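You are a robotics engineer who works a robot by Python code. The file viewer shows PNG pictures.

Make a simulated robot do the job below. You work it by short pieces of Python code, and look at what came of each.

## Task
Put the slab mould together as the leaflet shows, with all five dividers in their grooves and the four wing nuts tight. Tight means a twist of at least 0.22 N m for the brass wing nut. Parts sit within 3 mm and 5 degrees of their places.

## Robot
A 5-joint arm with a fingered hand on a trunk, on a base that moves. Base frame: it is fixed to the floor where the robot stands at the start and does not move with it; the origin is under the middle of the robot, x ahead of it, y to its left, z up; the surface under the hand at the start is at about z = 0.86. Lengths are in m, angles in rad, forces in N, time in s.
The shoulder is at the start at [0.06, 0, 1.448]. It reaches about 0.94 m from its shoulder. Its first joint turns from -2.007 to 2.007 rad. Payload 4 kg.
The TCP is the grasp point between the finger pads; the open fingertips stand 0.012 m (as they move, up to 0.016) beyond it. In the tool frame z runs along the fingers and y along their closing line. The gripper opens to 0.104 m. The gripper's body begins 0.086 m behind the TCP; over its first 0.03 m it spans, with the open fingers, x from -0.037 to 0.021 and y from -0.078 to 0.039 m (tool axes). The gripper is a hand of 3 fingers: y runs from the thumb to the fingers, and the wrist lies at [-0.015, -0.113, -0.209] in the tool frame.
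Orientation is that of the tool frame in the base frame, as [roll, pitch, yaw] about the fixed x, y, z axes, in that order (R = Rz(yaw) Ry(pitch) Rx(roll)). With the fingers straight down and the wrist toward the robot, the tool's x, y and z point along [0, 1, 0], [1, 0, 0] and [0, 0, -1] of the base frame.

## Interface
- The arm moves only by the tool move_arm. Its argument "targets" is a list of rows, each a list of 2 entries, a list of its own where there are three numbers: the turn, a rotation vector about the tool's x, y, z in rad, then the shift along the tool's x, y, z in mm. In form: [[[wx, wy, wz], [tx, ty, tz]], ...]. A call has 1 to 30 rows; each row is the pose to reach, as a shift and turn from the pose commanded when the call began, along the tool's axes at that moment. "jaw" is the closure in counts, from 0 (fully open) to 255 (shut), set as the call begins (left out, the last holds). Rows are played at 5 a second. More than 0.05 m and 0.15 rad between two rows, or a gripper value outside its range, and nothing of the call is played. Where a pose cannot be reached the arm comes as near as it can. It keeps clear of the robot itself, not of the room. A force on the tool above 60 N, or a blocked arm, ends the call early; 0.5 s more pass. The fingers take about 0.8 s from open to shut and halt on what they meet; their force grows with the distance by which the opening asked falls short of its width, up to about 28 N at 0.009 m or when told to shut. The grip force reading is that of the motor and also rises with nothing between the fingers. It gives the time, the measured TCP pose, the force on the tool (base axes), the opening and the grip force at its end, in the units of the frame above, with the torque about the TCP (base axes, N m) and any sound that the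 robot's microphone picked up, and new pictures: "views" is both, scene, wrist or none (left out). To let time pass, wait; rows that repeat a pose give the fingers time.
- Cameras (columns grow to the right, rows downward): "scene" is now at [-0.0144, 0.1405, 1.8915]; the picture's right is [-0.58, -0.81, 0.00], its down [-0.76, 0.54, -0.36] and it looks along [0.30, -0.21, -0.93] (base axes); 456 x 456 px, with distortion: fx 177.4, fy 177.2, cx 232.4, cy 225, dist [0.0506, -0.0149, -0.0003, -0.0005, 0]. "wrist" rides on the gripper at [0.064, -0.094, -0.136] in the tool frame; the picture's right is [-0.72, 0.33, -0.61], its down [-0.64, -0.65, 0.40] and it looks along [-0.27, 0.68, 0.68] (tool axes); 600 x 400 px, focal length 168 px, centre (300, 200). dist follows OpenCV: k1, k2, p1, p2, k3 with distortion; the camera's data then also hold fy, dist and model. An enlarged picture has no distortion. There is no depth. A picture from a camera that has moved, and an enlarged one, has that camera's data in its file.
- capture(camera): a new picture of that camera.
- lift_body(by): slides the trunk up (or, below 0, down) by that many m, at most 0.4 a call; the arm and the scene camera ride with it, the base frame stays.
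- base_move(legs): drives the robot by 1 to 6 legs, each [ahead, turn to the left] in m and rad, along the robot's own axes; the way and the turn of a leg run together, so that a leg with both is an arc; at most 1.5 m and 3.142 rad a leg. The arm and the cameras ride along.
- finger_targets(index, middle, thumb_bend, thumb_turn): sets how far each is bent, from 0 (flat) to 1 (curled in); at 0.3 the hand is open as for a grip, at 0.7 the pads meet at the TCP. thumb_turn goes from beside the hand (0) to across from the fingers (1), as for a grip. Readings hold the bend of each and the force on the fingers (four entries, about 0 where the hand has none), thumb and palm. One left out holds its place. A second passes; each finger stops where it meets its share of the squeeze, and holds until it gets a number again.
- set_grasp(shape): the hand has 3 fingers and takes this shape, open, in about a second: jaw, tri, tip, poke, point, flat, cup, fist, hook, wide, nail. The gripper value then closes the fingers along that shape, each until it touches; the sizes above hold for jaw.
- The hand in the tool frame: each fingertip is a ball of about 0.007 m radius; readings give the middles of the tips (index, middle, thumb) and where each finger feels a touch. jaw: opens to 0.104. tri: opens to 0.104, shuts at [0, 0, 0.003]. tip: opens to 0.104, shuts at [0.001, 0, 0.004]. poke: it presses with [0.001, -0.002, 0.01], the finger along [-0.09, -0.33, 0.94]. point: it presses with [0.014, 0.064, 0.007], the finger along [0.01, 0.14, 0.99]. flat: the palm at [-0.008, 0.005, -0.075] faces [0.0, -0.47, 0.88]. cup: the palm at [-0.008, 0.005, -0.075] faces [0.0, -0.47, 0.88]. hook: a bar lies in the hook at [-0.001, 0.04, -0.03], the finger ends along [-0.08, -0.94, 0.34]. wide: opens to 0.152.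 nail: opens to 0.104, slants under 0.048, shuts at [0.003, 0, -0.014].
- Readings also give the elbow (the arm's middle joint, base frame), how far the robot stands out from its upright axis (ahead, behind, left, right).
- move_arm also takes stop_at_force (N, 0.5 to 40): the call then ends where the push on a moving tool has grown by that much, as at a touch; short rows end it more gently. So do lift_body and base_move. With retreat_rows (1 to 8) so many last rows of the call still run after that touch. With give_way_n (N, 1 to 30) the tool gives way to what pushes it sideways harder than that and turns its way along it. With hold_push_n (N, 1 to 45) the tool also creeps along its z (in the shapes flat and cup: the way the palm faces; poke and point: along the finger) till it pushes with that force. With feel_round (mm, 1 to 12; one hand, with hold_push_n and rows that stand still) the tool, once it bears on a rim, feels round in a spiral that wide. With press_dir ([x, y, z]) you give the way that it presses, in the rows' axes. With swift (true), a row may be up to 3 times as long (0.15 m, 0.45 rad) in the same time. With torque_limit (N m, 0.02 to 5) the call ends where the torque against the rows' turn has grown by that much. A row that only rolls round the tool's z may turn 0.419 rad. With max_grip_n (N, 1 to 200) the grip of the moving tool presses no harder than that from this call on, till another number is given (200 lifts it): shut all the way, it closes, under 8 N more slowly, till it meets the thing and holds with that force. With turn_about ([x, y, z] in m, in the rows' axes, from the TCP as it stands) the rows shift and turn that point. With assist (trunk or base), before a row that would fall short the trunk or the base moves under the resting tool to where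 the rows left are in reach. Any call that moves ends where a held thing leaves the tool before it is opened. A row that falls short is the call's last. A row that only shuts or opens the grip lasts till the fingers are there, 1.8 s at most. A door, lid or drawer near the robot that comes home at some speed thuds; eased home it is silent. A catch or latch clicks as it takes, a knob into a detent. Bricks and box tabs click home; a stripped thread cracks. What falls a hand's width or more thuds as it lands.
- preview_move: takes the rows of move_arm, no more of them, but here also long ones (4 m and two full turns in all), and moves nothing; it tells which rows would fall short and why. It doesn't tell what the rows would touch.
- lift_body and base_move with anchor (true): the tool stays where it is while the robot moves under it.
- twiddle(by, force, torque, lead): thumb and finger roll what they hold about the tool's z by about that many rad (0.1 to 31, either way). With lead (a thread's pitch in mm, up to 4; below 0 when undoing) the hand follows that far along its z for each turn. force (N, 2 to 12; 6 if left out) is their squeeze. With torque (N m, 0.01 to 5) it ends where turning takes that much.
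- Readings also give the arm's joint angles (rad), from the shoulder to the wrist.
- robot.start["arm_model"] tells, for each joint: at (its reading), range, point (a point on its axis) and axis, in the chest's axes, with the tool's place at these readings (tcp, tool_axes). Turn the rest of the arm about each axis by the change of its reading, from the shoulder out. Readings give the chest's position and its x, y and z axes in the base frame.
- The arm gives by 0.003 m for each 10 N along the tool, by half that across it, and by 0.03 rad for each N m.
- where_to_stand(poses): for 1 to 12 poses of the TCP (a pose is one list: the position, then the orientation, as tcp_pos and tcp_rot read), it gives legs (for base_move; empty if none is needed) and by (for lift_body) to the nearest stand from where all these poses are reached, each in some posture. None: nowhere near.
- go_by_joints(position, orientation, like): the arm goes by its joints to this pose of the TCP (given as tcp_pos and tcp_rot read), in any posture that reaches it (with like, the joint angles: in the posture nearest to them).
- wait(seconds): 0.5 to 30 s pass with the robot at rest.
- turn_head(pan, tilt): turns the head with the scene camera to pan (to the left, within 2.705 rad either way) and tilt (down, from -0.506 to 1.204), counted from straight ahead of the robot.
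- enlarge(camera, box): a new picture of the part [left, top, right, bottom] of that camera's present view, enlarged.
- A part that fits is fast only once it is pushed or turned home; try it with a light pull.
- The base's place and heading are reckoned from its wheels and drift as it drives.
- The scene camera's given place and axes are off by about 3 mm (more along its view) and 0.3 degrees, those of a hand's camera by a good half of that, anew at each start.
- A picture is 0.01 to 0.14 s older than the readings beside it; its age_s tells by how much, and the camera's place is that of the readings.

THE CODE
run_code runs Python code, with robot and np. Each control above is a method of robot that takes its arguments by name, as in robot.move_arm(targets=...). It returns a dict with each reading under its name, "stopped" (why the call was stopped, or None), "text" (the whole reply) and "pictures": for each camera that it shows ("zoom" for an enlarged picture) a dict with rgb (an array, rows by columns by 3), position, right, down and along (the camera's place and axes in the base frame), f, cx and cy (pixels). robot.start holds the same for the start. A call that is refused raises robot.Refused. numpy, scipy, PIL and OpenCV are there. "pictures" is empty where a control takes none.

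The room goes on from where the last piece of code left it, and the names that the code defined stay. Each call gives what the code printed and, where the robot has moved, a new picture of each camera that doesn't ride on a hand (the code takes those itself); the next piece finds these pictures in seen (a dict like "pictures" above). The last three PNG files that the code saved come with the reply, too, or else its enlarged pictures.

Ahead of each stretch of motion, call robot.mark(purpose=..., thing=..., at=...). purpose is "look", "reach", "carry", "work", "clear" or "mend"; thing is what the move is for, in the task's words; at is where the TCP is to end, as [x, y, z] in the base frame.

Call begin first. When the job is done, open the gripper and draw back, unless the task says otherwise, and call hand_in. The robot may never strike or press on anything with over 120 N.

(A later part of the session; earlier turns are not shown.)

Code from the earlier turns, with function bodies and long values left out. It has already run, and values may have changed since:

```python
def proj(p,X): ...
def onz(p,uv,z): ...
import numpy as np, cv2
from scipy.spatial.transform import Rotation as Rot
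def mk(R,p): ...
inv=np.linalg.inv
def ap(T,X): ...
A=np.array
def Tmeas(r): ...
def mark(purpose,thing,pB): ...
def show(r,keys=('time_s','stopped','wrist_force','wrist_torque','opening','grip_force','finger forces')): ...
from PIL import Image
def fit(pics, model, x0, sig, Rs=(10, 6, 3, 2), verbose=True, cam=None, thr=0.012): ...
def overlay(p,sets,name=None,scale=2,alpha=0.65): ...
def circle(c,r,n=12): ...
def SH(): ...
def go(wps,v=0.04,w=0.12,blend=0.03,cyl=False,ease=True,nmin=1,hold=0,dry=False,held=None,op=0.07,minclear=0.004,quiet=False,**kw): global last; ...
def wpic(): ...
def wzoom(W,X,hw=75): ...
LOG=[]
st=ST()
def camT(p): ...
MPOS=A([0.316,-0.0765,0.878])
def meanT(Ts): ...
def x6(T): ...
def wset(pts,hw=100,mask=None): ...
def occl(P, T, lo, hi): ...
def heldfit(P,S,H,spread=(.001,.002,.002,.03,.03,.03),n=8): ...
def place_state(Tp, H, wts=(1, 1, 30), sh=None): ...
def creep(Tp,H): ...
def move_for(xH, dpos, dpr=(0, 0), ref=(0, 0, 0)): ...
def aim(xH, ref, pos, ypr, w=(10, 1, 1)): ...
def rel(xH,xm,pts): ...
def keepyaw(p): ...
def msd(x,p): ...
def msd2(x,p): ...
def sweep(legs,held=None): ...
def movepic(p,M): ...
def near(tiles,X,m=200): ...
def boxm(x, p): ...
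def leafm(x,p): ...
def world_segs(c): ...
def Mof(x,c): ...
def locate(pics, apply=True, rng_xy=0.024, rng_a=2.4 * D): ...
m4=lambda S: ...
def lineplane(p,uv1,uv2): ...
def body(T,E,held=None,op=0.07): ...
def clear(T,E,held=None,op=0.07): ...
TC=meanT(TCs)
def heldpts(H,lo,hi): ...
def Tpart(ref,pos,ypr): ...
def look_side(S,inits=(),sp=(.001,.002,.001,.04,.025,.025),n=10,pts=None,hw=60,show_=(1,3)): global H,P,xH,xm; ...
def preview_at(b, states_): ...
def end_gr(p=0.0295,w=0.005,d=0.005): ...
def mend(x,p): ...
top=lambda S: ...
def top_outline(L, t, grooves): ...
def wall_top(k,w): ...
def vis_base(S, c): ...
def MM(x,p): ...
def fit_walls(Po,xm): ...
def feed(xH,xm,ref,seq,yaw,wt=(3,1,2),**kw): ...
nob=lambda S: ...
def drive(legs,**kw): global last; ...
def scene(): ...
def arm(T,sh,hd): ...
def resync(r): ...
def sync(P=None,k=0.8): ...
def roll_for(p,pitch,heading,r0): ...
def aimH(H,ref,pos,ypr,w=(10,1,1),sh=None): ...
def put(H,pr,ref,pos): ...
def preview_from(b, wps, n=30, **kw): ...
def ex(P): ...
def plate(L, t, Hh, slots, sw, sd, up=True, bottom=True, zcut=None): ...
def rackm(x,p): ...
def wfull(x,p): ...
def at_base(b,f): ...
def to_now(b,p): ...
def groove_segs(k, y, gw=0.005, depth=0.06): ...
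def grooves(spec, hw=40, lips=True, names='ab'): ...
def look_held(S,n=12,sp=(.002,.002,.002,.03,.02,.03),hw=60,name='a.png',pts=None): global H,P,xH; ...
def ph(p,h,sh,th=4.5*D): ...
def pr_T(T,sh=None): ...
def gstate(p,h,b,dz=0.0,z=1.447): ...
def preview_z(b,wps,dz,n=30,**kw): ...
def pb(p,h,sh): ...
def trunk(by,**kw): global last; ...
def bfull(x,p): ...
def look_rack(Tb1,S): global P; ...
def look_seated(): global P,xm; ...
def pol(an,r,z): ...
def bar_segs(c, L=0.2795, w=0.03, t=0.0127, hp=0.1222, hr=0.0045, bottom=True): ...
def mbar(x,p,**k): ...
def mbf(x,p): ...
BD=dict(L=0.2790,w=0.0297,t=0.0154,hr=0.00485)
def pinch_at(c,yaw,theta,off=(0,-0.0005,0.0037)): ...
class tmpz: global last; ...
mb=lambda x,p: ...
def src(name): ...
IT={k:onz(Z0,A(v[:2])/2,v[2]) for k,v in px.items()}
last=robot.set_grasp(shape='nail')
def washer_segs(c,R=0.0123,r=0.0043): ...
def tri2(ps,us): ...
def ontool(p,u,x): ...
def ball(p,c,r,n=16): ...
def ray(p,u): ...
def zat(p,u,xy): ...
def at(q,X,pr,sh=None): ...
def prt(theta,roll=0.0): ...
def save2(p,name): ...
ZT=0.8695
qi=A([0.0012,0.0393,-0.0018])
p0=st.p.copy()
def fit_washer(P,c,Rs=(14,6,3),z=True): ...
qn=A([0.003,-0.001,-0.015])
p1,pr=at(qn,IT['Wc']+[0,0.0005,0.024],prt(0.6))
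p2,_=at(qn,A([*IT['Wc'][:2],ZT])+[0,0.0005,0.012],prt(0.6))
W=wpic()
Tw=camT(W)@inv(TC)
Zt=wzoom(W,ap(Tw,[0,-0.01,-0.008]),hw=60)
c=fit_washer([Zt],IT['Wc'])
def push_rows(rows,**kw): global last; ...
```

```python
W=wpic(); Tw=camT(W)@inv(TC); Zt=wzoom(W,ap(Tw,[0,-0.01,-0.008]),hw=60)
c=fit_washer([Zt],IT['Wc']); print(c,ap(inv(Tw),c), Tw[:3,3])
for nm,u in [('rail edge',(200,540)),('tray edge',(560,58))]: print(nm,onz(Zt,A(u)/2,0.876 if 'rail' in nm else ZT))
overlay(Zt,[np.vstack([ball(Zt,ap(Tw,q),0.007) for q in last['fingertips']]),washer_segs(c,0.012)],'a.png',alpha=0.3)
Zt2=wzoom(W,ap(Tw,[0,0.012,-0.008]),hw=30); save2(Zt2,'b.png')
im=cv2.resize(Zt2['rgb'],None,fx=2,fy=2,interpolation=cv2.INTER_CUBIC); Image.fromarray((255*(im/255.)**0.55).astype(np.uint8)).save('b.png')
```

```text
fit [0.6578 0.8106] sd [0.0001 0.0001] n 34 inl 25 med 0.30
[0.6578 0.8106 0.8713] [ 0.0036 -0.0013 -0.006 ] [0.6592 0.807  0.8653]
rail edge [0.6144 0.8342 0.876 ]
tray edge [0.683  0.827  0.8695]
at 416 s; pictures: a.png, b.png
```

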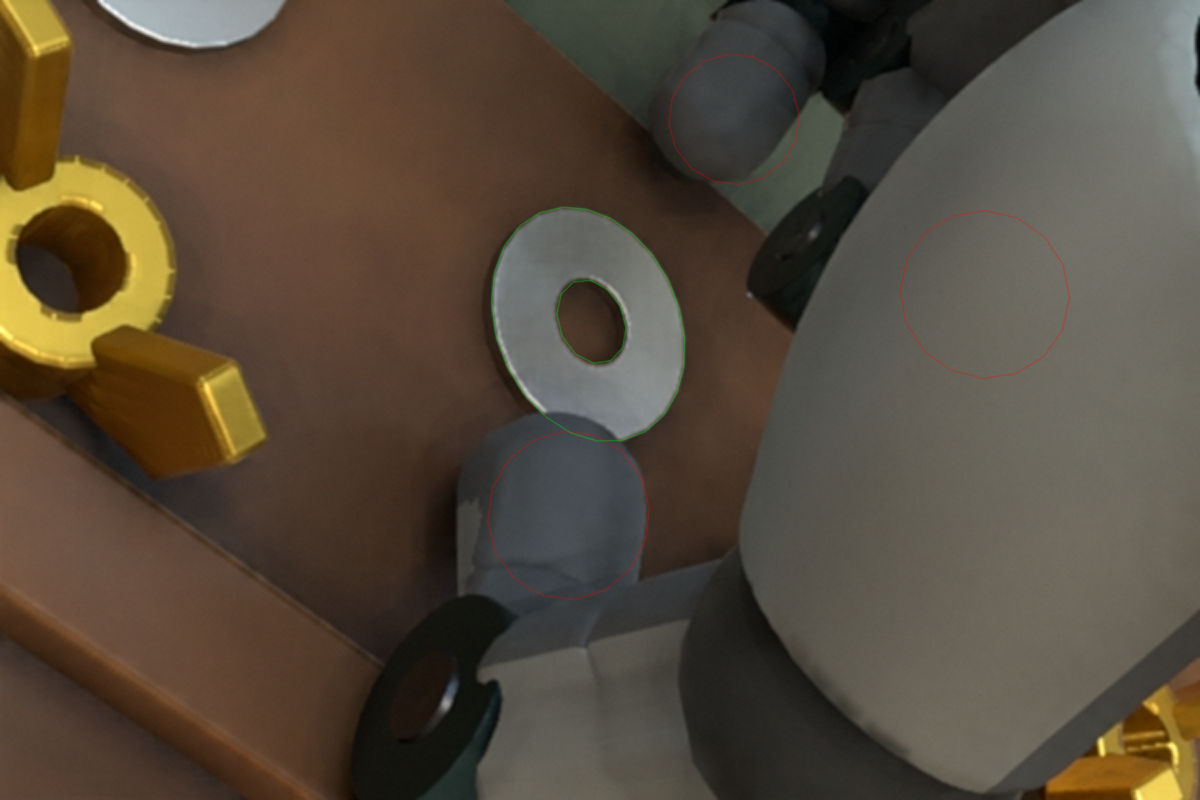

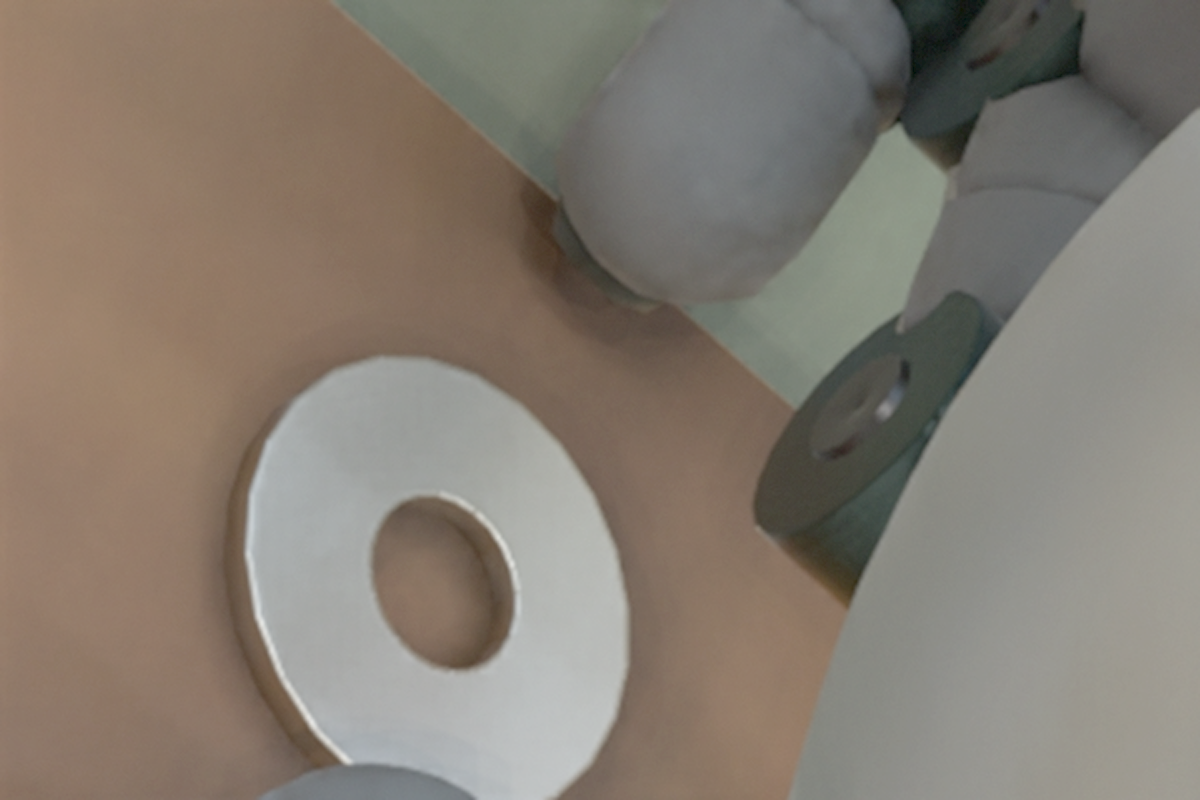

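```python
r=push_rows([[[0,0,0],[0,0.8,0.0]]]*6,hold_push_n=3,jaw=195)
print(last['fingertips'])
W=wpic(); Tw=camT(W)@inv(TC); Zt=wzoom(W,ap(Tw,[0,0.0,-0.008]),hw=40)
c=fit_washer([Zt],c); print(c,ap(inv(Tw),c), Tw[:3,3])
def bright(Z,name,g=0.6): im=cv2.resize(Z['rgb'],None,fx=2,fy=2,interpolation=cv2.INTER_CUBIC); Image.fromarray((255*(im/255.)**g).astype(np.uint8)).save(name)
bright(Zt,'a.png')
```

```text
tcp [0.6596 0.8072 0.8632] rpy [-0.29 -0.03  1.78] base [0.0706 0.7831] -3.78 chest z 1.3103 {'time_s': 418.5, 'stopped': None, 'wrist_force': [2.3, -0.4, 2.4], 'wrist_torque': [0.06, 0.11, -0.04], 'opening': 0.0246, 'grip_force': 0.0, 'finger forces': [0.0, 0.0, 0.1, 0.1, 2.8, 0.0]}
   mean force : [1.33, -0.54, 2.47]
   touch : [None, None, [-0.0004, -0.0476, -0.0132]]
   joints allow a turn about the tool's z of : [0.0, 0.0]
[[0.0022, 0.019, -0.0136], [-0.0094, -0.0035, -0.0471], [0.0017, -0.0195, -0.0162]]
fit [0.6578 0.811 ] sd [0.0001 0.0001] n 11 inl 6 med 0.26
[0.6578 0.811  0.8713] [ 0.0053 -0.0014 -0.0072] [0.6594 0.8057 0.8641]
at 419 s; pictures: scene, a.png
```

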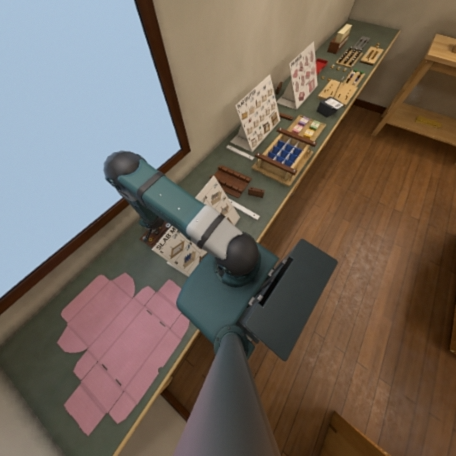

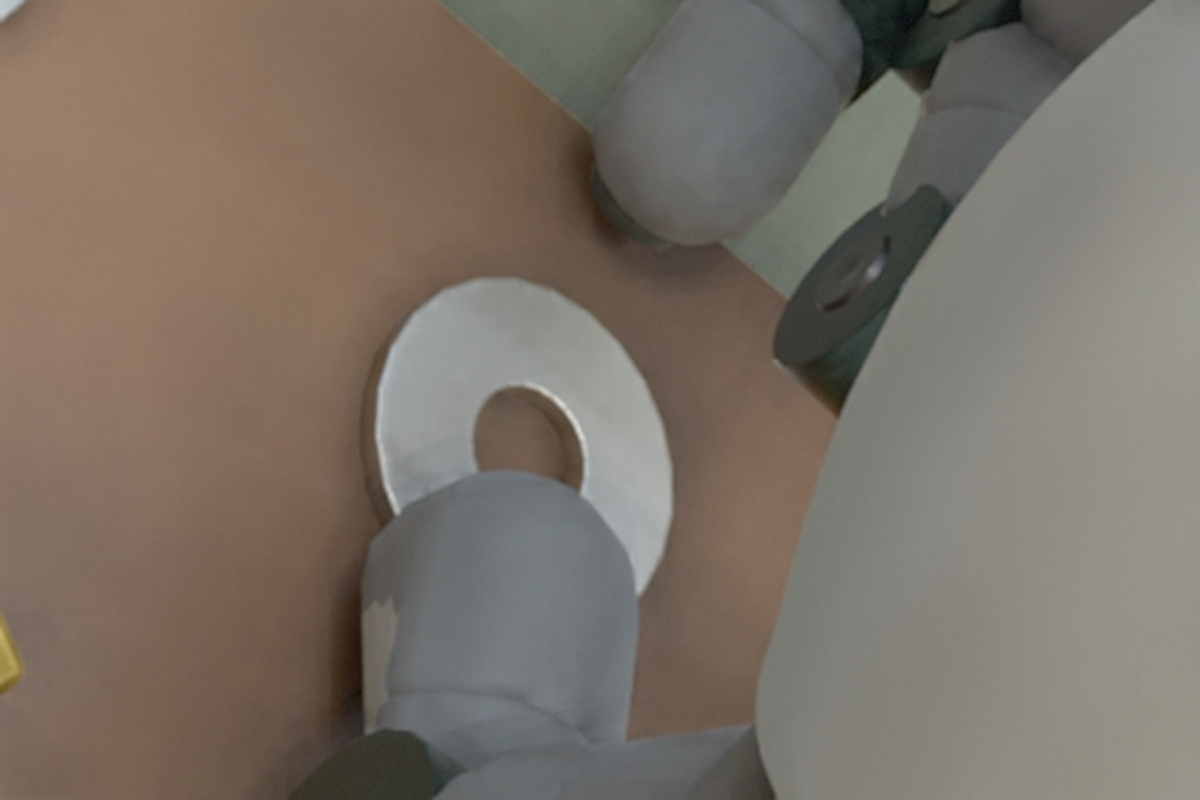

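```python
mark('mend','washer',IT['Wc']+[0.008,0,0])
sync([W]); p0=st.p.copy(); pr=prt(0.6)
r=go([(p0+[0,0.0005,0.004],pr),(p0+[0.0135,0.0018,0.004],pr)],v=0.008,op=0.03,blend=0.002,quiet=True)
r=go([(p0+[0.0135,0.0018,-0.005],pr)],v=0.002,op=0.03,stop_at_force=2.0,ease=False)
p1=st.p.copy()
r=go([(p1+[0.001,0,-0.0004],None),(p1+[0.009,0.0003,-0.0004],None)],v=0.004,op=0.03,blend=0.001)
r=go([(st.p+[0,0,0.005],None),(st.p+[-0.0145,-0.0004,0.005],None)],v=0.008,op=0.03,blend=0.002)
print(last['fingertips'])
W=wpic(); Tw=camT(W)@inv(TC); Zt=wzoom(W,ap(Tw,[0,0.0,-0.008]),hw=40)
c=fit_washer([Zt],c+[0.008,0,0],(25,12,4)); print(c,ap(inv(Tw),c), Tw[:3,3])
overlay(Zt,[washer_segs(c,0.012)],'a.png',alpha=0.3)
```

```text
sync mm [-0.1 -0.8  0.5]
rows 5 Lmax 0.491 qmin [-0.09  1.15  1.79 -0.48 -0.  ] qmax [-0.09  1.17  1.81 -0.47 -0.  ] {'mould leaflet': 0.048, 'wall': 0.042, 'frame': 0.071}
tcp [0.6733 0.8095 0.8635] rpy [ 0.11 -0.84  1.43] base [0.0704 0.7831] -3.79 chest z 1.3103 {'time_s': 421.0, 'stopped': "stopped in row 4: the force on the tool changed by as much as was asked; the commanded pose now lies on the row's line, as far along as the tool got", 'wrist_force': [-0.6, -0.4, 1.2], 'wrist_torque': [0.05, 0.05, -0.01], 'opening': 0.0239, 'grip_force': 0.1, 'finger forces': [0.0, 0.0, 0.0, 0.0, 1.8, 0.0]}
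   touch : [None, None, [0.0028, -0.0203, -0.0066]]
   joints allow a turn about the tool's z of : [0.0, 0.0]
   stopped in row 4 : the force on the tool changed by as much as was asked; the commanded pose now lies on the row's line, as far along as the tool got
  meas-cmd mm [0. 0. 0.] deg [-0.09 -0.   -0.02] q [-0.094  1.157  1.799 -0.476  0.003]
rows 4 Lmax 0.497 qmin [-0.1   1.16  1.77 -0.48  0.01] qmax [-0.1   1.16  1.8  -0.46  0.01] {'mould leaflet': 0.049, 'wall': 0.033, 'frame': 0.065}
tcp [0.6804 0.8105 0.8627] rpy [ 0.11 -0.72  1.43] base [0.0703 0.783 ] -3.79 chest z 1.3103 {'time_s': 422.1, 'stopped': None, 'wrist_force': [-0.1, 0.0, 3.9], 'wrist_torque': [0.06, 0.06, 0.0], 'opening': 0.0241, 'grip_force': 0.0, 'finger forces': [0.1, 0.0, 0.1, 0.0, 3.8, 0.0]}
   touch : [None, None, [-0.0005, -0.0165, -0.0064]]
   joints allow a turn about the tool's z of : [0.0, 0.0]
  meas-cmd mm [-1.8  0.7 -0.4] deg [-0.09  0.11 -0.02] q [-0.094  1.164  1.772 -0.454  0.003]
rows 5 Lmax 0.496 qmin [-0.1   1.14  1.78 -0.49  0.01] qmax [-0.1   1.16  1.83 -0.45  0.01] {'mould leaflet': 0.046, 'wall': 0.033, 'frame': 0.063}
tcp [0.6676 0.8095 0.8659] rpy [ 0.11 -0.84  1.43] base [0.0706 0.7831] -3.79 chest z 1.3103 {'time_s': 423.4, 'stopped': None, 'wrist_force': [0.7, 0.2, 0.2], 'wrist_torque': [-0.03, -0.01, -0.03], 'opening': 0.0249, 'grip_force': 0.0, 'finger forces': [0.0, 0.0, 0.0, 0.0, 0.0, 0.0]}
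   joints allow a turn about the tool's z of : [0.0, 0.0]
  meas-cmd mm [-0.2  0.1 -2.2] deg [-0.09 -0.   -0.03] q [-0.094  1.141  1.831 -0.492  0.003]
[[0.0022, 0.019, -0.0136], [-0.0094, -0.0035, -0.0471], [0.0024, -0.0206, -0.0152]]
fit [0.6653 0.8116] sd [0.0002 0.0002] n 8 inl 3 med 3.17
[0.6653 0.8116 0.8713] [ 0.0021 -0.0018 -0.0041] [0.6673 0.8096 0.8673]
at 423 s; pictures: scene, a.png
```

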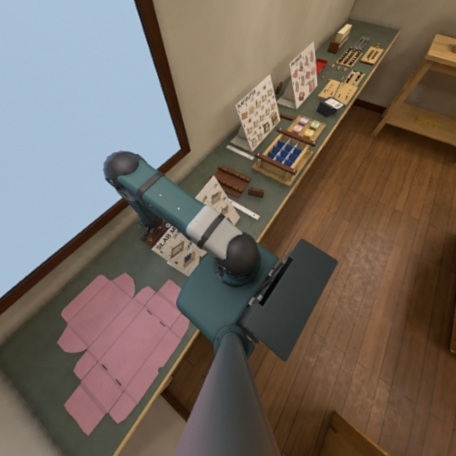

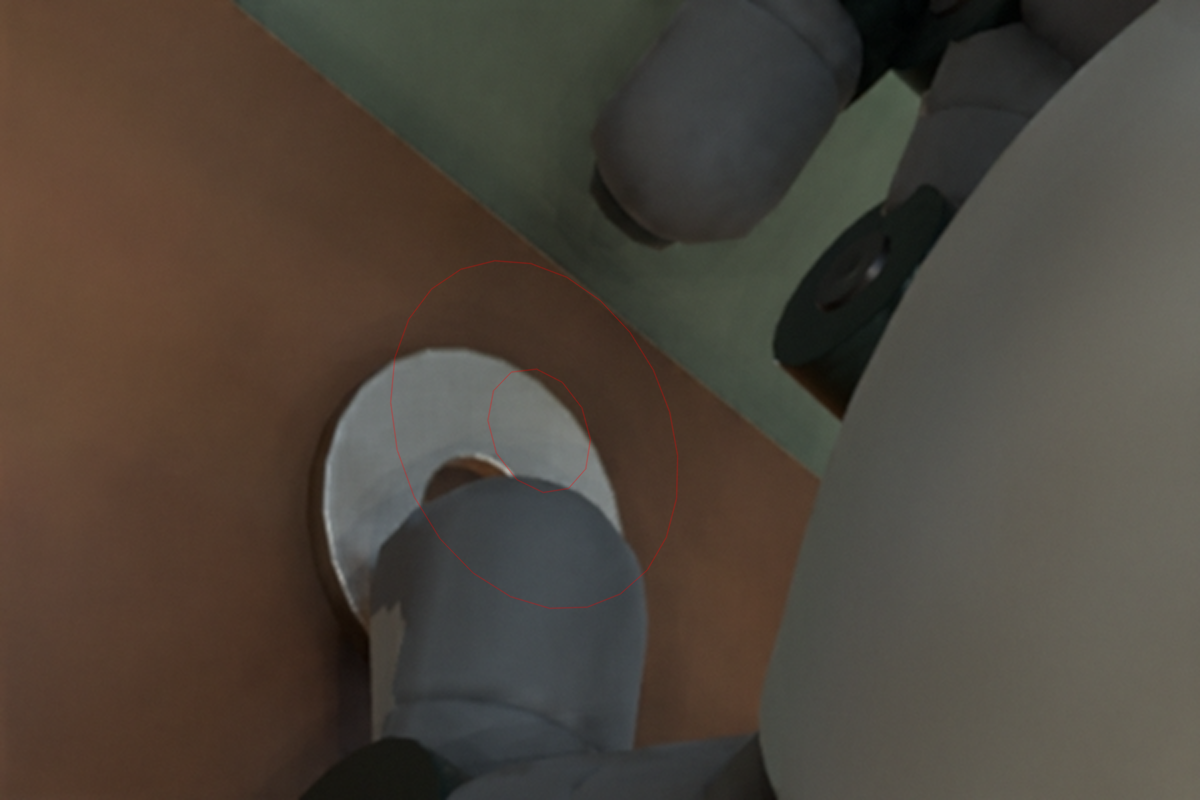

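```python
c=fit_washer([Zt],A([0.658,0.811,0.8713]),(25,12,4)); print(c)
print('tray edge',onz(Zt,A([500,222])/2,ZT),onz(Zt,A([780,450])/2,ZT))
sync([W])
p1,pr=at(qi,c+[0,0.0005,0.013],prt(-10)); p2,_=at(qi,c+[0,0.0005,0.002],prt(-10))
r=go([(st.p+[-0.004,0,0.014],None),(p1+[0,0,0.004],pr),(p1,pr)],v=0.015,w=0.07,op=0.063,jaw=100,blend=0.004)
r=go([(p2,pr)],v=0.002,op=0.063,stop_at_force=2.0,ease=False)
print(ap(Tmeas(last),qi))
p0=st.p.copy(); dx=0.6662-c[0]
r=go([(p0+[0.001,0,-0.0007],None),(p0+[dx+0.0005,0.0003,-0.0007],None)],v=0.004,op=0.063,blend=0.001)
r=go([(st.p+[0,0,0.014],None)],v=0.012,op=0.063,quiet=True)
W=wpic(); Zt=wzoom(W,c+[0.008,0,0],hw=50)
c=fit_washer([Zt],c+[0.008,0,0],(25,12,4)); print(c)
overlay(Zt,[washer_segs(c,0.012)],'a.png',alpha=0.3)
```

```text
fit [0.6564 0.8126] sd [0.0001 0.0001] n 26 inl 15 med 0.29
[0.6564 0.8126 0.8713]
tray edge [0.6782 0.8204 0.8695] [0.6794 0.7926 0.8695]
  sync mm [-0.3  0.1 -1.5]
rows 7 Lmax 0.479 qmin [-0.1   1.01  1.85 -0.49 -0.  ] qmax [-0.1   1.13  1.94 -0.28  0.01] {'mould leaflet': 0.044, 'wall': 0.042, 'frame': 0.073}
tcp [0.6171 0.8107 0.8887] rpy [-0.06  9.6   2.05] base [0.0707 0.7831] -3.79 chest z 1.3103 {'time_s': 425.1, 'stopped': None, 'wrist_force': [-0.2, 0.6, -0.6], 'wrist_torque': [0.02, 0.02, 0.01], 'opening': 0.0633, 'grip_force': 0.0, 'finger forces': [0.0, 0.0, 0.1, 0.1, 0.0, 0.1]}
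   joints allow a turn about the tool's z of : [0.0, 0.0]
  meas-cmd mm [-0.4  0.2 -0.7] deg [-0.04 -0.4   0.01] q [-0.099  1.019  1.934 -0.288 -0.005]
rows 6 Lmax 0.460 qmin [-0.1   1.02  1.92 -0.3  -0.  ] qmax [-0.1   1.05  1.93 -0.28  0.  ] {'mould leaflet': 0.045, 'wall': 0.085}
tcp [0.6189 0.809  0.8829] rpy [-0.06  9.55  2.05] base [0.0705 0.7831] -3.79 chest z 1.3103 {'time_s': 426.8, 'stopped': "stopped in row 6: the force on the tool changed by as much as was asked; the commanded pose now lies on the row's line, as far along as the tool got", 'wrist_force': [-0.1, -0.2, 0.3], 'wrist_torque': [-0.01, -0.02, -0.02], 'opening': 0.0635, 'grip_force': 0.1, 'finger forces': [1.0, 0.0, 0.0, 0.0, 0.0, 0.1]}
   touch : [[0.0035, 0.0399, 0.0063], None, None]
   joints allow a turn about the tool's z of : [0.0, 0.0]
   stopped in row 6 : the force on the tool changed by as much as was asked; the commanded pose now lies on the row's line, as far along as the tool got
  meas-cmd mm [0. 0. 0.] deg [ 0.04  0.   -0.  ] q [-0.099  1.038  1.923 -0.297 -0.003]
[0.6579 0.8116 0.8782]
rows 5 Lmax 0.468 qmin [-0.1   1.04  1.89 -0.3  -0.  ] qmax [-0.1   1.05  1.92 -0.27 -0.  ] {'mould leaflet': 0.046, 'wall': 0.074, 'frame': 0.092}
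tcp [0.6288 0.8096 0.8807] rpy [-0.06  9.6   2.05] base [0.0705 0.7831] -3.79 chest z 1.3103 {'time_s': 428.0, 'stopped': None, 'wrist_force': [-0.4, 0.2, 0.1], 'wrist_torque': [-0.01, -0.01, 0.0], 'opening': 0.0634, 'grip_force': 0.0, 'finger forces': [0.2, 0.0, 0.0, 0.0, 0.0, 0.1]}
   joints allow a turn about the tool's z of : [0.0, 0.0]
  meas-cmd mm [-0.4  0.4 -1.5] deg [0.04 0.06 0.  ] q [-0.099  1.049  1.887 -0.271 -0.003]
fit [0.6639 0.8155] sd [0.0001 0.0001] n 36 inl 26 med 0.31
[0.6639 0.8155 0.8713]
at 429 s; pictures: scene, a.png
```

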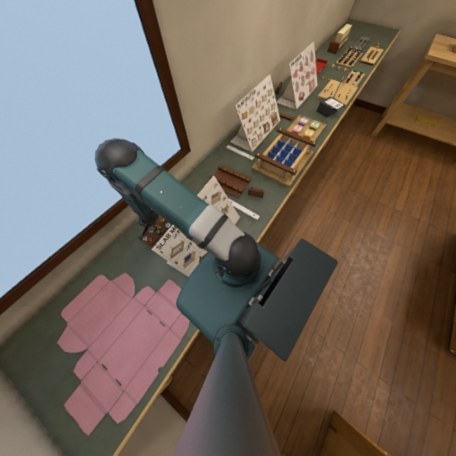

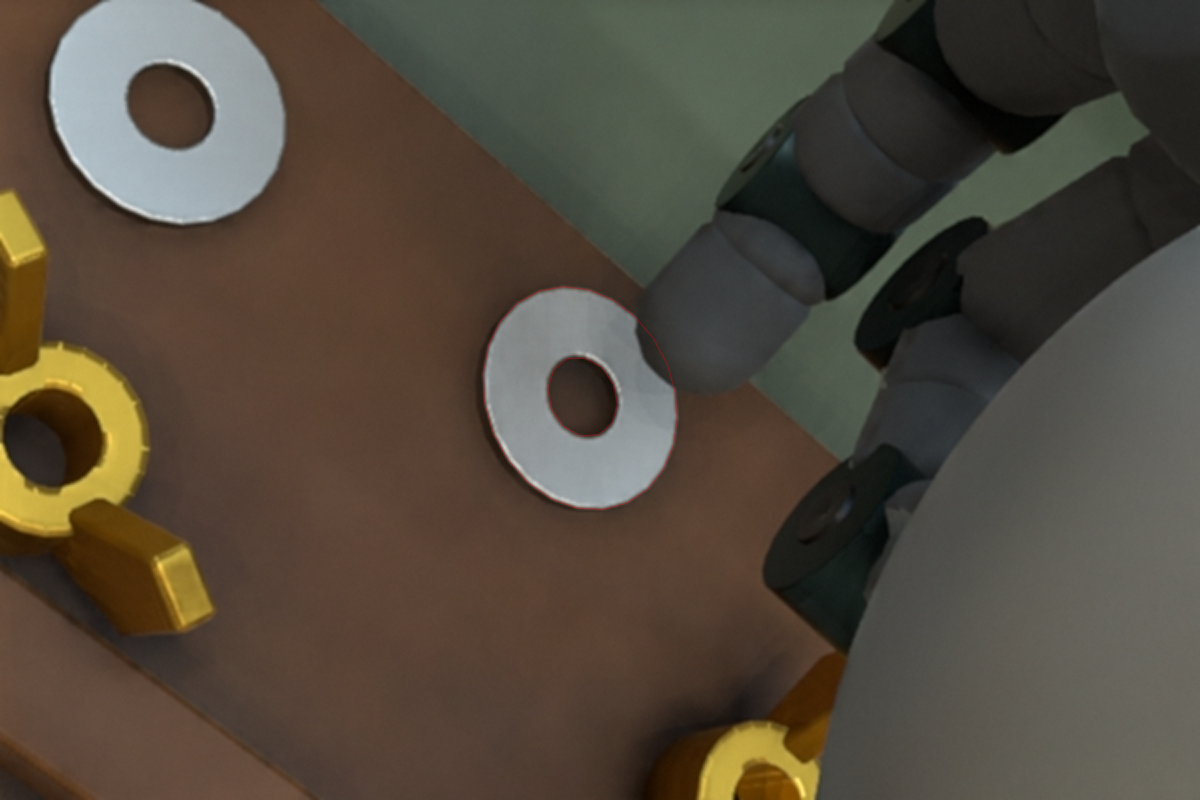

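```python
print('edge',onz(Zt,A([320,2])/2,ZT),onz(Zt,A([640,287])/2,ZT),onz(Zt,A([830,452])/2,ZT))
print('rail',onz(Zt,A([100,638])/2,0.876),onz(Zt,A([310,795])/2,0.876))
print('Wd',fit_washer([Zt],IT['Wd'],(25,12,4)),IT['Wd'])
Tw=camT(W)@inv(TC); print(Tw[:3,3],Tmeas(last)[:3,3],st.p)
```

```text
edge [0.6787 0.8625 0.8695] [0.6805 0.8162 0.8695] [0.6821 0.7862 0.8695]
rail [0.6105 0.8416 0.876 ] [0.6115 0.8183 0.876 ]
fit [0.6564 0.8666] sd [0.0001 0.0001] n 32 inl 22 med 0.42
Wd [0.6564 0.8666 0.8713] [0.6601 0.8658 0.8713]
[0.6291 0.8117 0.8951] [0.6271 0.8102 0.8955] [0.6292 0.8093 0.8962]
at 429 s; pictures: none, as the robot has not moved
```

```python
mark('reach','washer',c)
sync([W])
qn=A([0.0032,-0.0003,-0.006])
p1,pr=at(qn,c+[0,0,0.016],prt(1.0)); p2,_=at(qn,A([c[0],c[1],ZT+0.004]),prt(1.0))
r=go([(p1+[-0.003,0,0.002],pr),(p1,pr),(p2,pr)],v=0.012,w=0.06,op=0.03,jaw=201,blend=0.004)
print(last['fingertips'])
W=wpic(); Tw=camT(W)@inv(TC); Zt=wzoom(W,ap(Tw,[0,0.0,-0.008]),hw=40)
c2=fit_washer([Zt],c,(25,12,4)); print(c2,ap(inv(Tw),c2), Tw[:3,3])
im=overlay(Zt,[washer_segs(c2,0.012),ap(Tw,A([[[-0.001,y,z],[0.007,y,z]] for y,z in ((0.0148,-0.0056),(-0.0152,-0.0064))]))],None,alpha=0.3); Image.fromarray((255*(im/255.)**0.6).astype(np.uint8)).save('a.png')
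```

```text
sync mm [-1.1  1.7 -0.9]
rows 7 Lmax 0.479 qmin [-0.1   1.02  1.84 -0.5  -0.  ] qmax [-0.1   1.14  1.91 -0.29 -0.  ] {'mould leaflet': 0.043, 'wall': 0.05, 'frame': 0.072}
tcp [0.6631 0.8116 0.8673] rpy [-0.23 -0.38  2.12] base [0.0706 0.7831] -3.79 chest z 1.3103 {'time_s': 430.7, 'stopped': None, 'wrist_force': [0.9, -1.1, -0.1], 'wrist_torque': [0.01, 0.0, 0.02], 'opening': 0.0229, 'grip_force': 0.0, 'finger forces': [0.1, 0.0, 0.0, 0.0, 0.1, 0.1]}
   joints allow a turn about the tool's z of : [0.0, 0.0]
  meas-cmd mm [-1.3 -0.7 -0.2] deg [-0.25  0.61  0.06] q [-0.099  1.136  1.84  -0.487 -0.005]
[[0.0023, 0.0174, -0.0131], [-0.0094, -0.0035, -0.0471], [0.001, -0.0192, -0.0154]]
fit [0.6622 0.8137] sd [0.0001 0.0001] n 28 inl 16 med 0.40
[0.6622 0.8137 0.8713] [ 0.0027 -0.0009 -0.0042] [0.6632 0.811  0.8671]
at 431 s; pictures: scene, a.png
```

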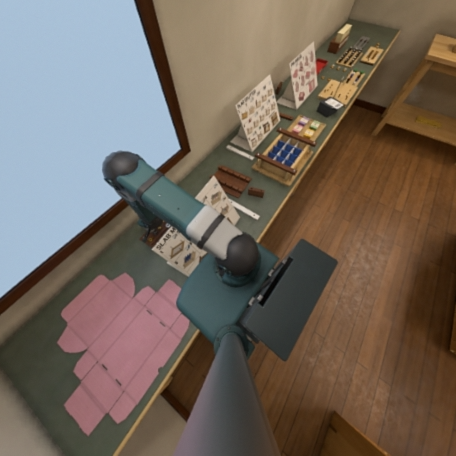

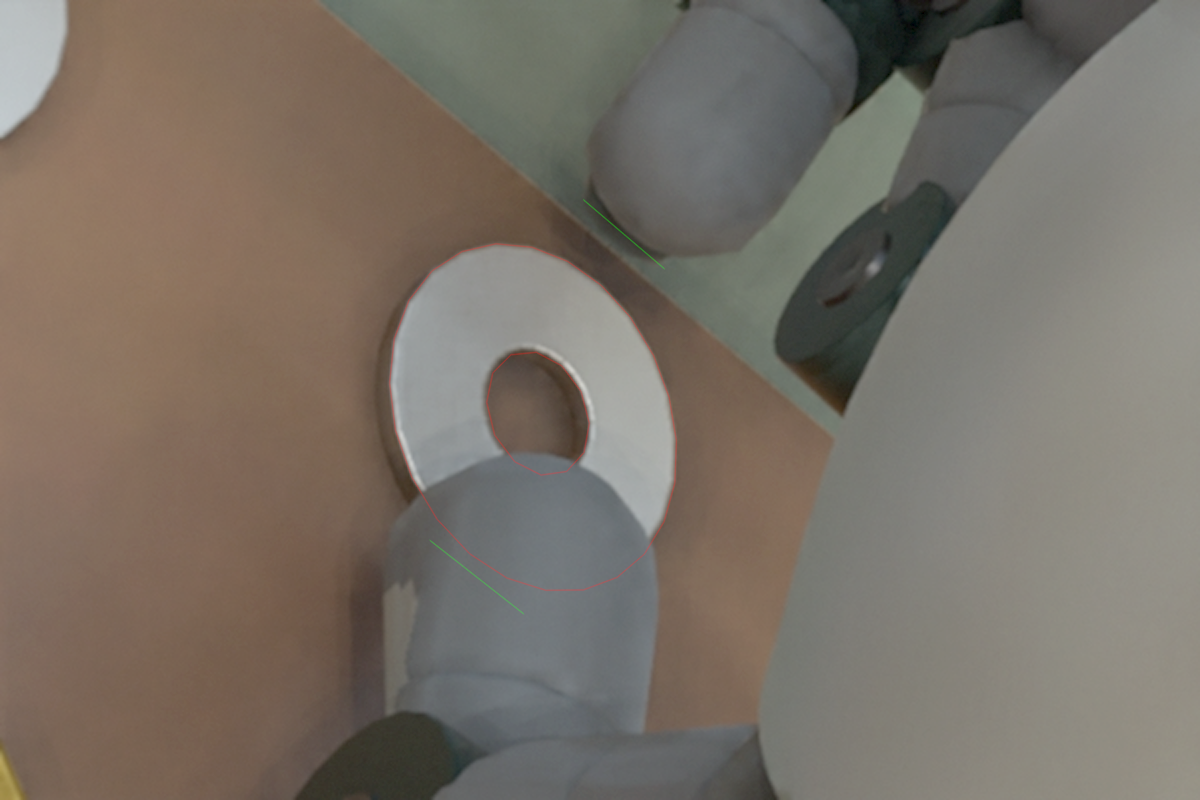

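```python
r=push_rows([[[0,0,0],[-0.3,-0.8,1.0]]]+[[[0,0,0],[-0.3,-0.8,2.0]]]*5,hold_push_n=3)
print(last['fingertips'])
W=wpic(); Tw=camT(W)@inv(TC); Zt=wzoom(W,ap(Tw,[0,0.0,-0.008]),hw=40); bright(Zt,'a.png')
```

```text
tcp [0.6637 0.8121 0.8601] rpy [-0.23 -0.55  2.12] base [0.0701 0.783 ] -3.79 chest z 1.3104 {'time_s': 432.2, 'stopped': None, 'wrist_force': [-0.1, -1.1, 3.3], 'wrist_torque': [0.04, -0.04, -0.03], 'opening': 0.023, 'grip_force': 0.1, 'finger forces': [2.4, 0.1, 0.1, 0.0, 1.1, 0.1]}
   mean force : [0.04, 0.26, 1.09]
   touch : [[0.0055, 0.014, -0.0072], None, [0.0018, -0.019, -0.0078]]
   joints allow a turn about the tool's z of : [0.0, 0.0]
[[0.0023, 0.0174, -0.0131], [-0.0094, -0.0035, -0.0471], [0.001, -0.0192, -0.0154]]
at 432 s; pictures: scene, a.png
```

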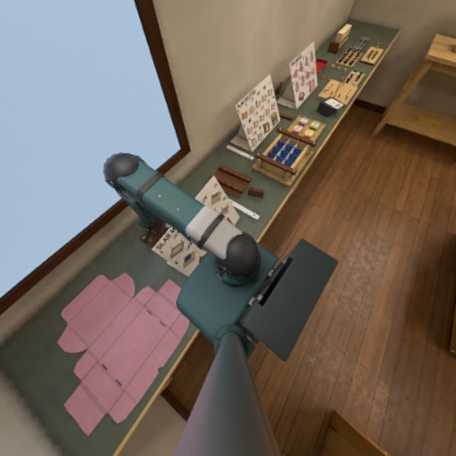

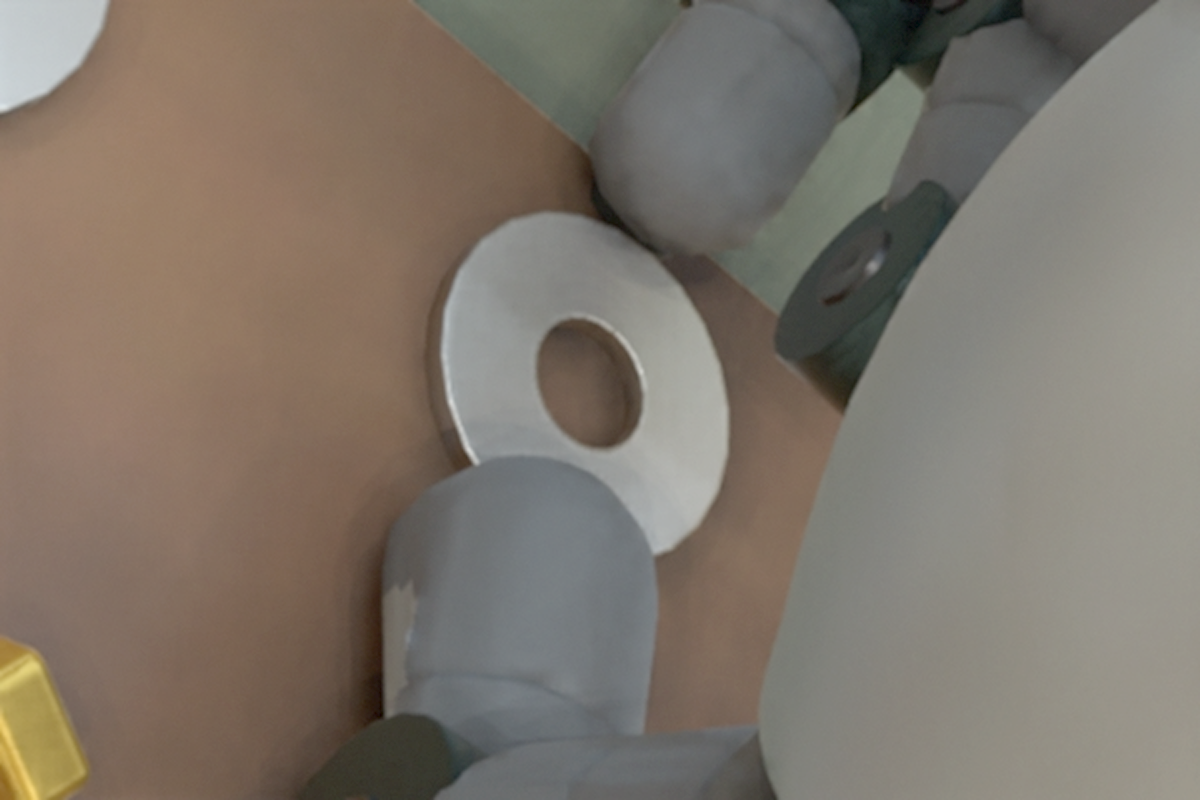

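```python
def washer_tool(Z,Tw,q0,Rs=(25,12,4)):
    x=fit([Z],lambda x,p:ap(Tw,washer_segs(A([x[0],x[1],q0[2]]),0.012,0.0042)),q0[:2],[.004,.004],Rs,verbose=False); return A([x[0],x[1],q0[2]])
q=washer_tool(Zt,Tw,A([0.001,0,-0.0093])); print(q)
dx=float(np.clip((q[0]-0.003)*1000,-2,2))
r=push_rows([[[0,0,0],[dx,0,0]]]*6,hold_push_n=3,jaw=255,max_grip_n=5)
print(last['fingertips'])
mark('carry','washer',MPOS+[-0.1222,0.1438,0.1])
r=go([(st.p+[0,0,0.03],None)],v=0.008,op=0.03)
print(last['fingertips'])
W=wpic(); Tw=camT(W)@inv(TC); Zt=wzoom(W,ap(Tw,[0,0.0,-0.008]),hw=40); bright(Zt,'a.png')
```

```text
[ 0.0026 -0.     -0.0093]
tcp [0.6639 0.8106 0.8616] rpy [-0.06 -0.72  2.01] base [0.0704 0.783 ] -3.79 chest z 1.3103 {'time_s': 433.7, 'stopped': None, 'wrist_force': [1.3, -1.3, 2.2], 'wrist_torque': [-0.01, 0.01, -0.01], 'opening': 0.0187, 'grip_force': 5.1, 'finger forces': [5.4, 0.1, 0.1, 0.0, 5.3, 0.1]}
   mean force : [0.46, -0.83, 2.97]
   touch : [[0.0024, 0.0129, -0.008], None, [0.0012, -0.014, -0.0082]]
   joints allow a turn about the tool's z of : [0.0, 0.0]
[[0.0031, 0.0173, -0.0142], [-0.0088, -0.0041, -0.0559], [0.0024, -0.018, -0.0144]]
rows 6 Lmax 0.481 qmin [-0.1   1.07  1.84 -0.5  -0.  ] qmax [-0.1   1.14  1.89 -0.47 -0.  ] {'mould leaflet': 0.043, 'wall': 0.051, 'frame': 0.068}
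tcp [0.6626 0.8107 0.8912] rpy [-0.17 -0.61  2.06] base [0.0706 0.7831] -3.79 chest z 1.3103 {'time_s': 435.4, 'stopped': None, 'wrist_force': [-0.1, -0.9, -0.4], 'wrist_torque': [-0.02, 0.05, 0.02], 'opening': 0.0183, 'grip_force': 5.2, 'finger forces': [3.8, 0.0, 0.1, 0.0, 3.7, 0.0]}
   touch : [[0.0014, 0.0112, -0.0077], None, [0.0025, -0.0118, -0.008]]
   joints allow a turn about the tool's z of : [0.0, 0.0]
  meas-cmd mm [-1.3  0.1 -0.4] deg [-0.09  0.11  0.06] q [-0.099  1.07   1.888 -0.473 -0.005]
[[0.0022, 0.0158, -0.0146], [-0.0083, -0.0032, -0.0567], [0.0024, -0.018, -0.0144]]
at 435 s; pictures: scene, a.png
```

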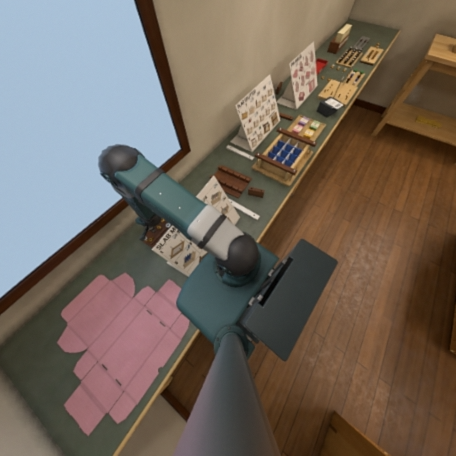

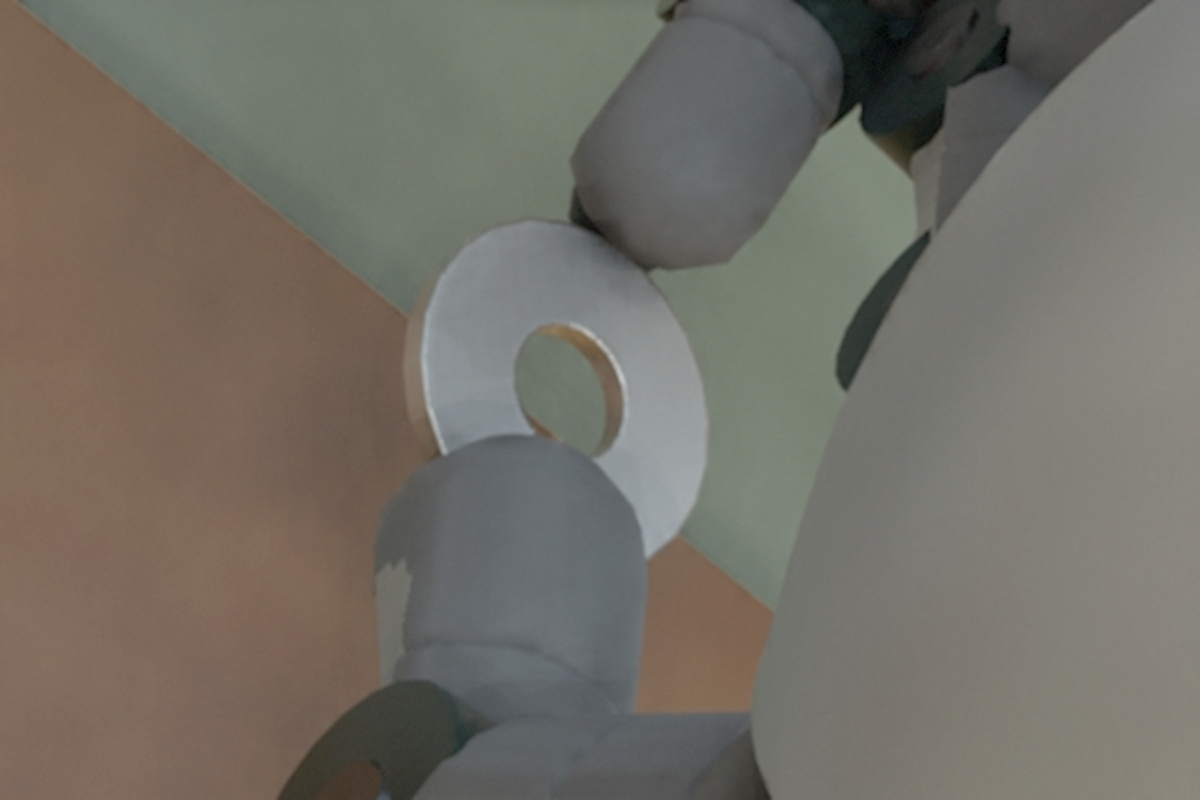

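```python
def wash6(x): return ap(mk(Rot.from_euler('xy',x[3:5]).as_matrix(),x[:3]),washer_segs(np.zeros(3),0.012,0.0042))
def thumb_mask(Tw,W):
    m=np.zeros((400,600),np.uint8)
    for q,r_ in ((A(last['fingertips'][2])+[0.002,0.001,0.001],0.0092),(A(last['fingertips'][2])+[0.002,-0.01,-0.002],0.0092),(A(last['fingertips'][0])+[0.001,0,0],0.0072)):
        Pp=proj(W,ball(W,ap(Tw,q),r_,24)[:,0]); cv2.fillPoly(m,[np.round(Pp).astype(np.int32)],1)
    return m
def held_washer(q0,name='a.png',hw=36):
    W=wpic(); Tw=camT(W)@inv(TC); Z=wzoom(W,ap(Tw,q0[:3]),hw=hw); Z['mask']=thumb_mask(Tw,W)
    x=fit([Z],lambda x,p:ap(Tw,wash6(x)),q0,[.002,.002,.0006,.05,.05],(16,8,3,2))
    if name: overlay(Z,[ap(Tw,wash6(x))],name,alpha=0.35)
    return x,W,Tw
xw,W,Tw=held_washer(A([0.003,-0.0005,-0.009,0,0]))
POST={'FL':A([0.1222,0.1438]),'NL':A([-0.1222,0.1438]),'FR':A([0.1222,-0.1438]),'NR':A([-0.1222,-0.1438])}
def post(k,z): return MPOS+[*POST[k],z]
sh=SH()
pa,pra=at(xw[:3],post('FL',0.0948+0.016),prt(1.0))
wps=[(A([st.p[0],st.p[1]-0.01,0.95]),pra),(pol(-12,0.55,0.99),pra),(pol(-35,0.59,1.02),pra),(pol(-55,0.68,1.03),pra),(pa+[0,0.01,0.03],pra),(pa,pra)]
go(wps,v=0.04,cyl=True,dry=True,op=0.02)
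```

```text
fit [ 0.0034 -0.0014 -0.0088 -0.0062  0.0233] sd [0.0002 0.0004 0.0005 0.012  0.011 ] n 19 inl 17 med 0.24
rows 24 Lmax 0.670 qmin [-0.09  0.8   0.79 -0.46 -0.  ] qmax [1.12 1.35 1.98 0.34 0.  ] {'mould leaflet': 0.051, 'wall': 0.046, 'frame': 0.04}
every row is in reach
fingertips at the last pose, as now bent (base frame): [[0.228, -0.152, 0.992], [0.225, -0.129, 1.035], [0.241, -0.12, 0.993]]
at 435 s; pictures: scene, a.png
```

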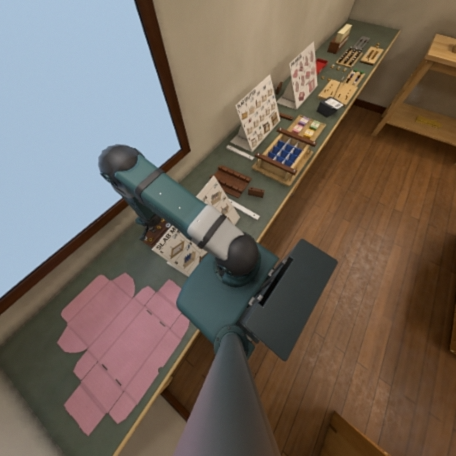

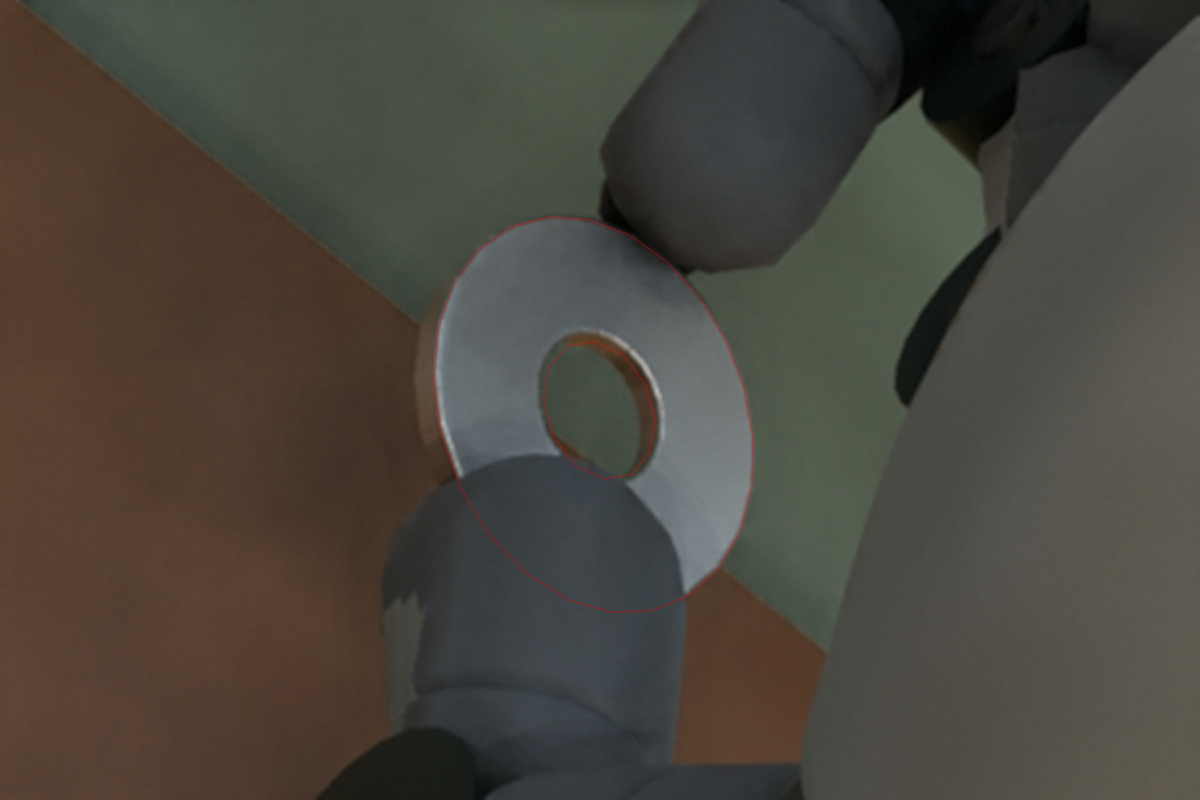

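```python
def washer_segs(c,R=0.012,r=0.0045): return np.vstack([circle(c,R,24),circle(c,r,12)])
def wash6(x): return ap(mk(Rot.from_euler('xy',x[3:5]).as_matrix(),x[:3]),washer_segs(np.zeros(3)))
mark('carry','washer',pa)
r=go(wps,v=0.04,cyl=True,op=0.02)
xw,W,Tw=held_washer(xw,None)
Zp=wzoom(W,post('FL',0.09),hw=50)
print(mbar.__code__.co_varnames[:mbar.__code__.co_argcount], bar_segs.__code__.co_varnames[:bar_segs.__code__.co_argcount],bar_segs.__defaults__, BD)
overlay(Zp,[ap(Tw,wash6(xw)),circle(post('FL',0.0948),0.0031)],'a.png',alpha=0.4); save2(W,'b.png')
```

```text
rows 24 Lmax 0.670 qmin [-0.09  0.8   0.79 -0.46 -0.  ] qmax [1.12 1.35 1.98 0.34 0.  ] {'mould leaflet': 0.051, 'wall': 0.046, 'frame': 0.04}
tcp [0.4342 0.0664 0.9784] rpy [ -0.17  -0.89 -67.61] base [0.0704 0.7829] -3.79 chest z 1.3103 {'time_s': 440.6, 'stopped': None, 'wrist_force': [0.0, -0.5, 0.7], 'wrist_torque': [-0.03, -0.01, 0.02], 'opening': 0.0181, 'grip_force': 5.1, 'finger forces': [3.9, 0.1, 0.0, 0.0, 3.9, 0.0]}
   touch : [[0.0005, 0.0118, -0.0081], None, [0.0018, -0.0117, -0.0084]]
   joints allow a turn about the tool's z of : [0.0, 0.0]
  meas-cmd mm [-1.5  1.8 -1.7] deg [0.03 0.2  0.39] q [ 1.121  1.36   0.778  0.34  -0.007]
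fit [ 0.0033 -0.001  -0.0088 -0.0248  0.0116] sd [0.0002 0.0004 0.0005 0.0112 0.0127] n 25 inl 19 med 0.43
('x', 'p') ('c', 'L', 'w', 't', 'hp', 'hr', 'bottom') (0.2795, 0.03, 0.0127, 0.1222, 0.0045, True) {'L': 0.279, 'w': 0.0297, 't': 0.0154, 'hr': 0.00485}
at 441 s; pictures: scene, a.png, b.png
```

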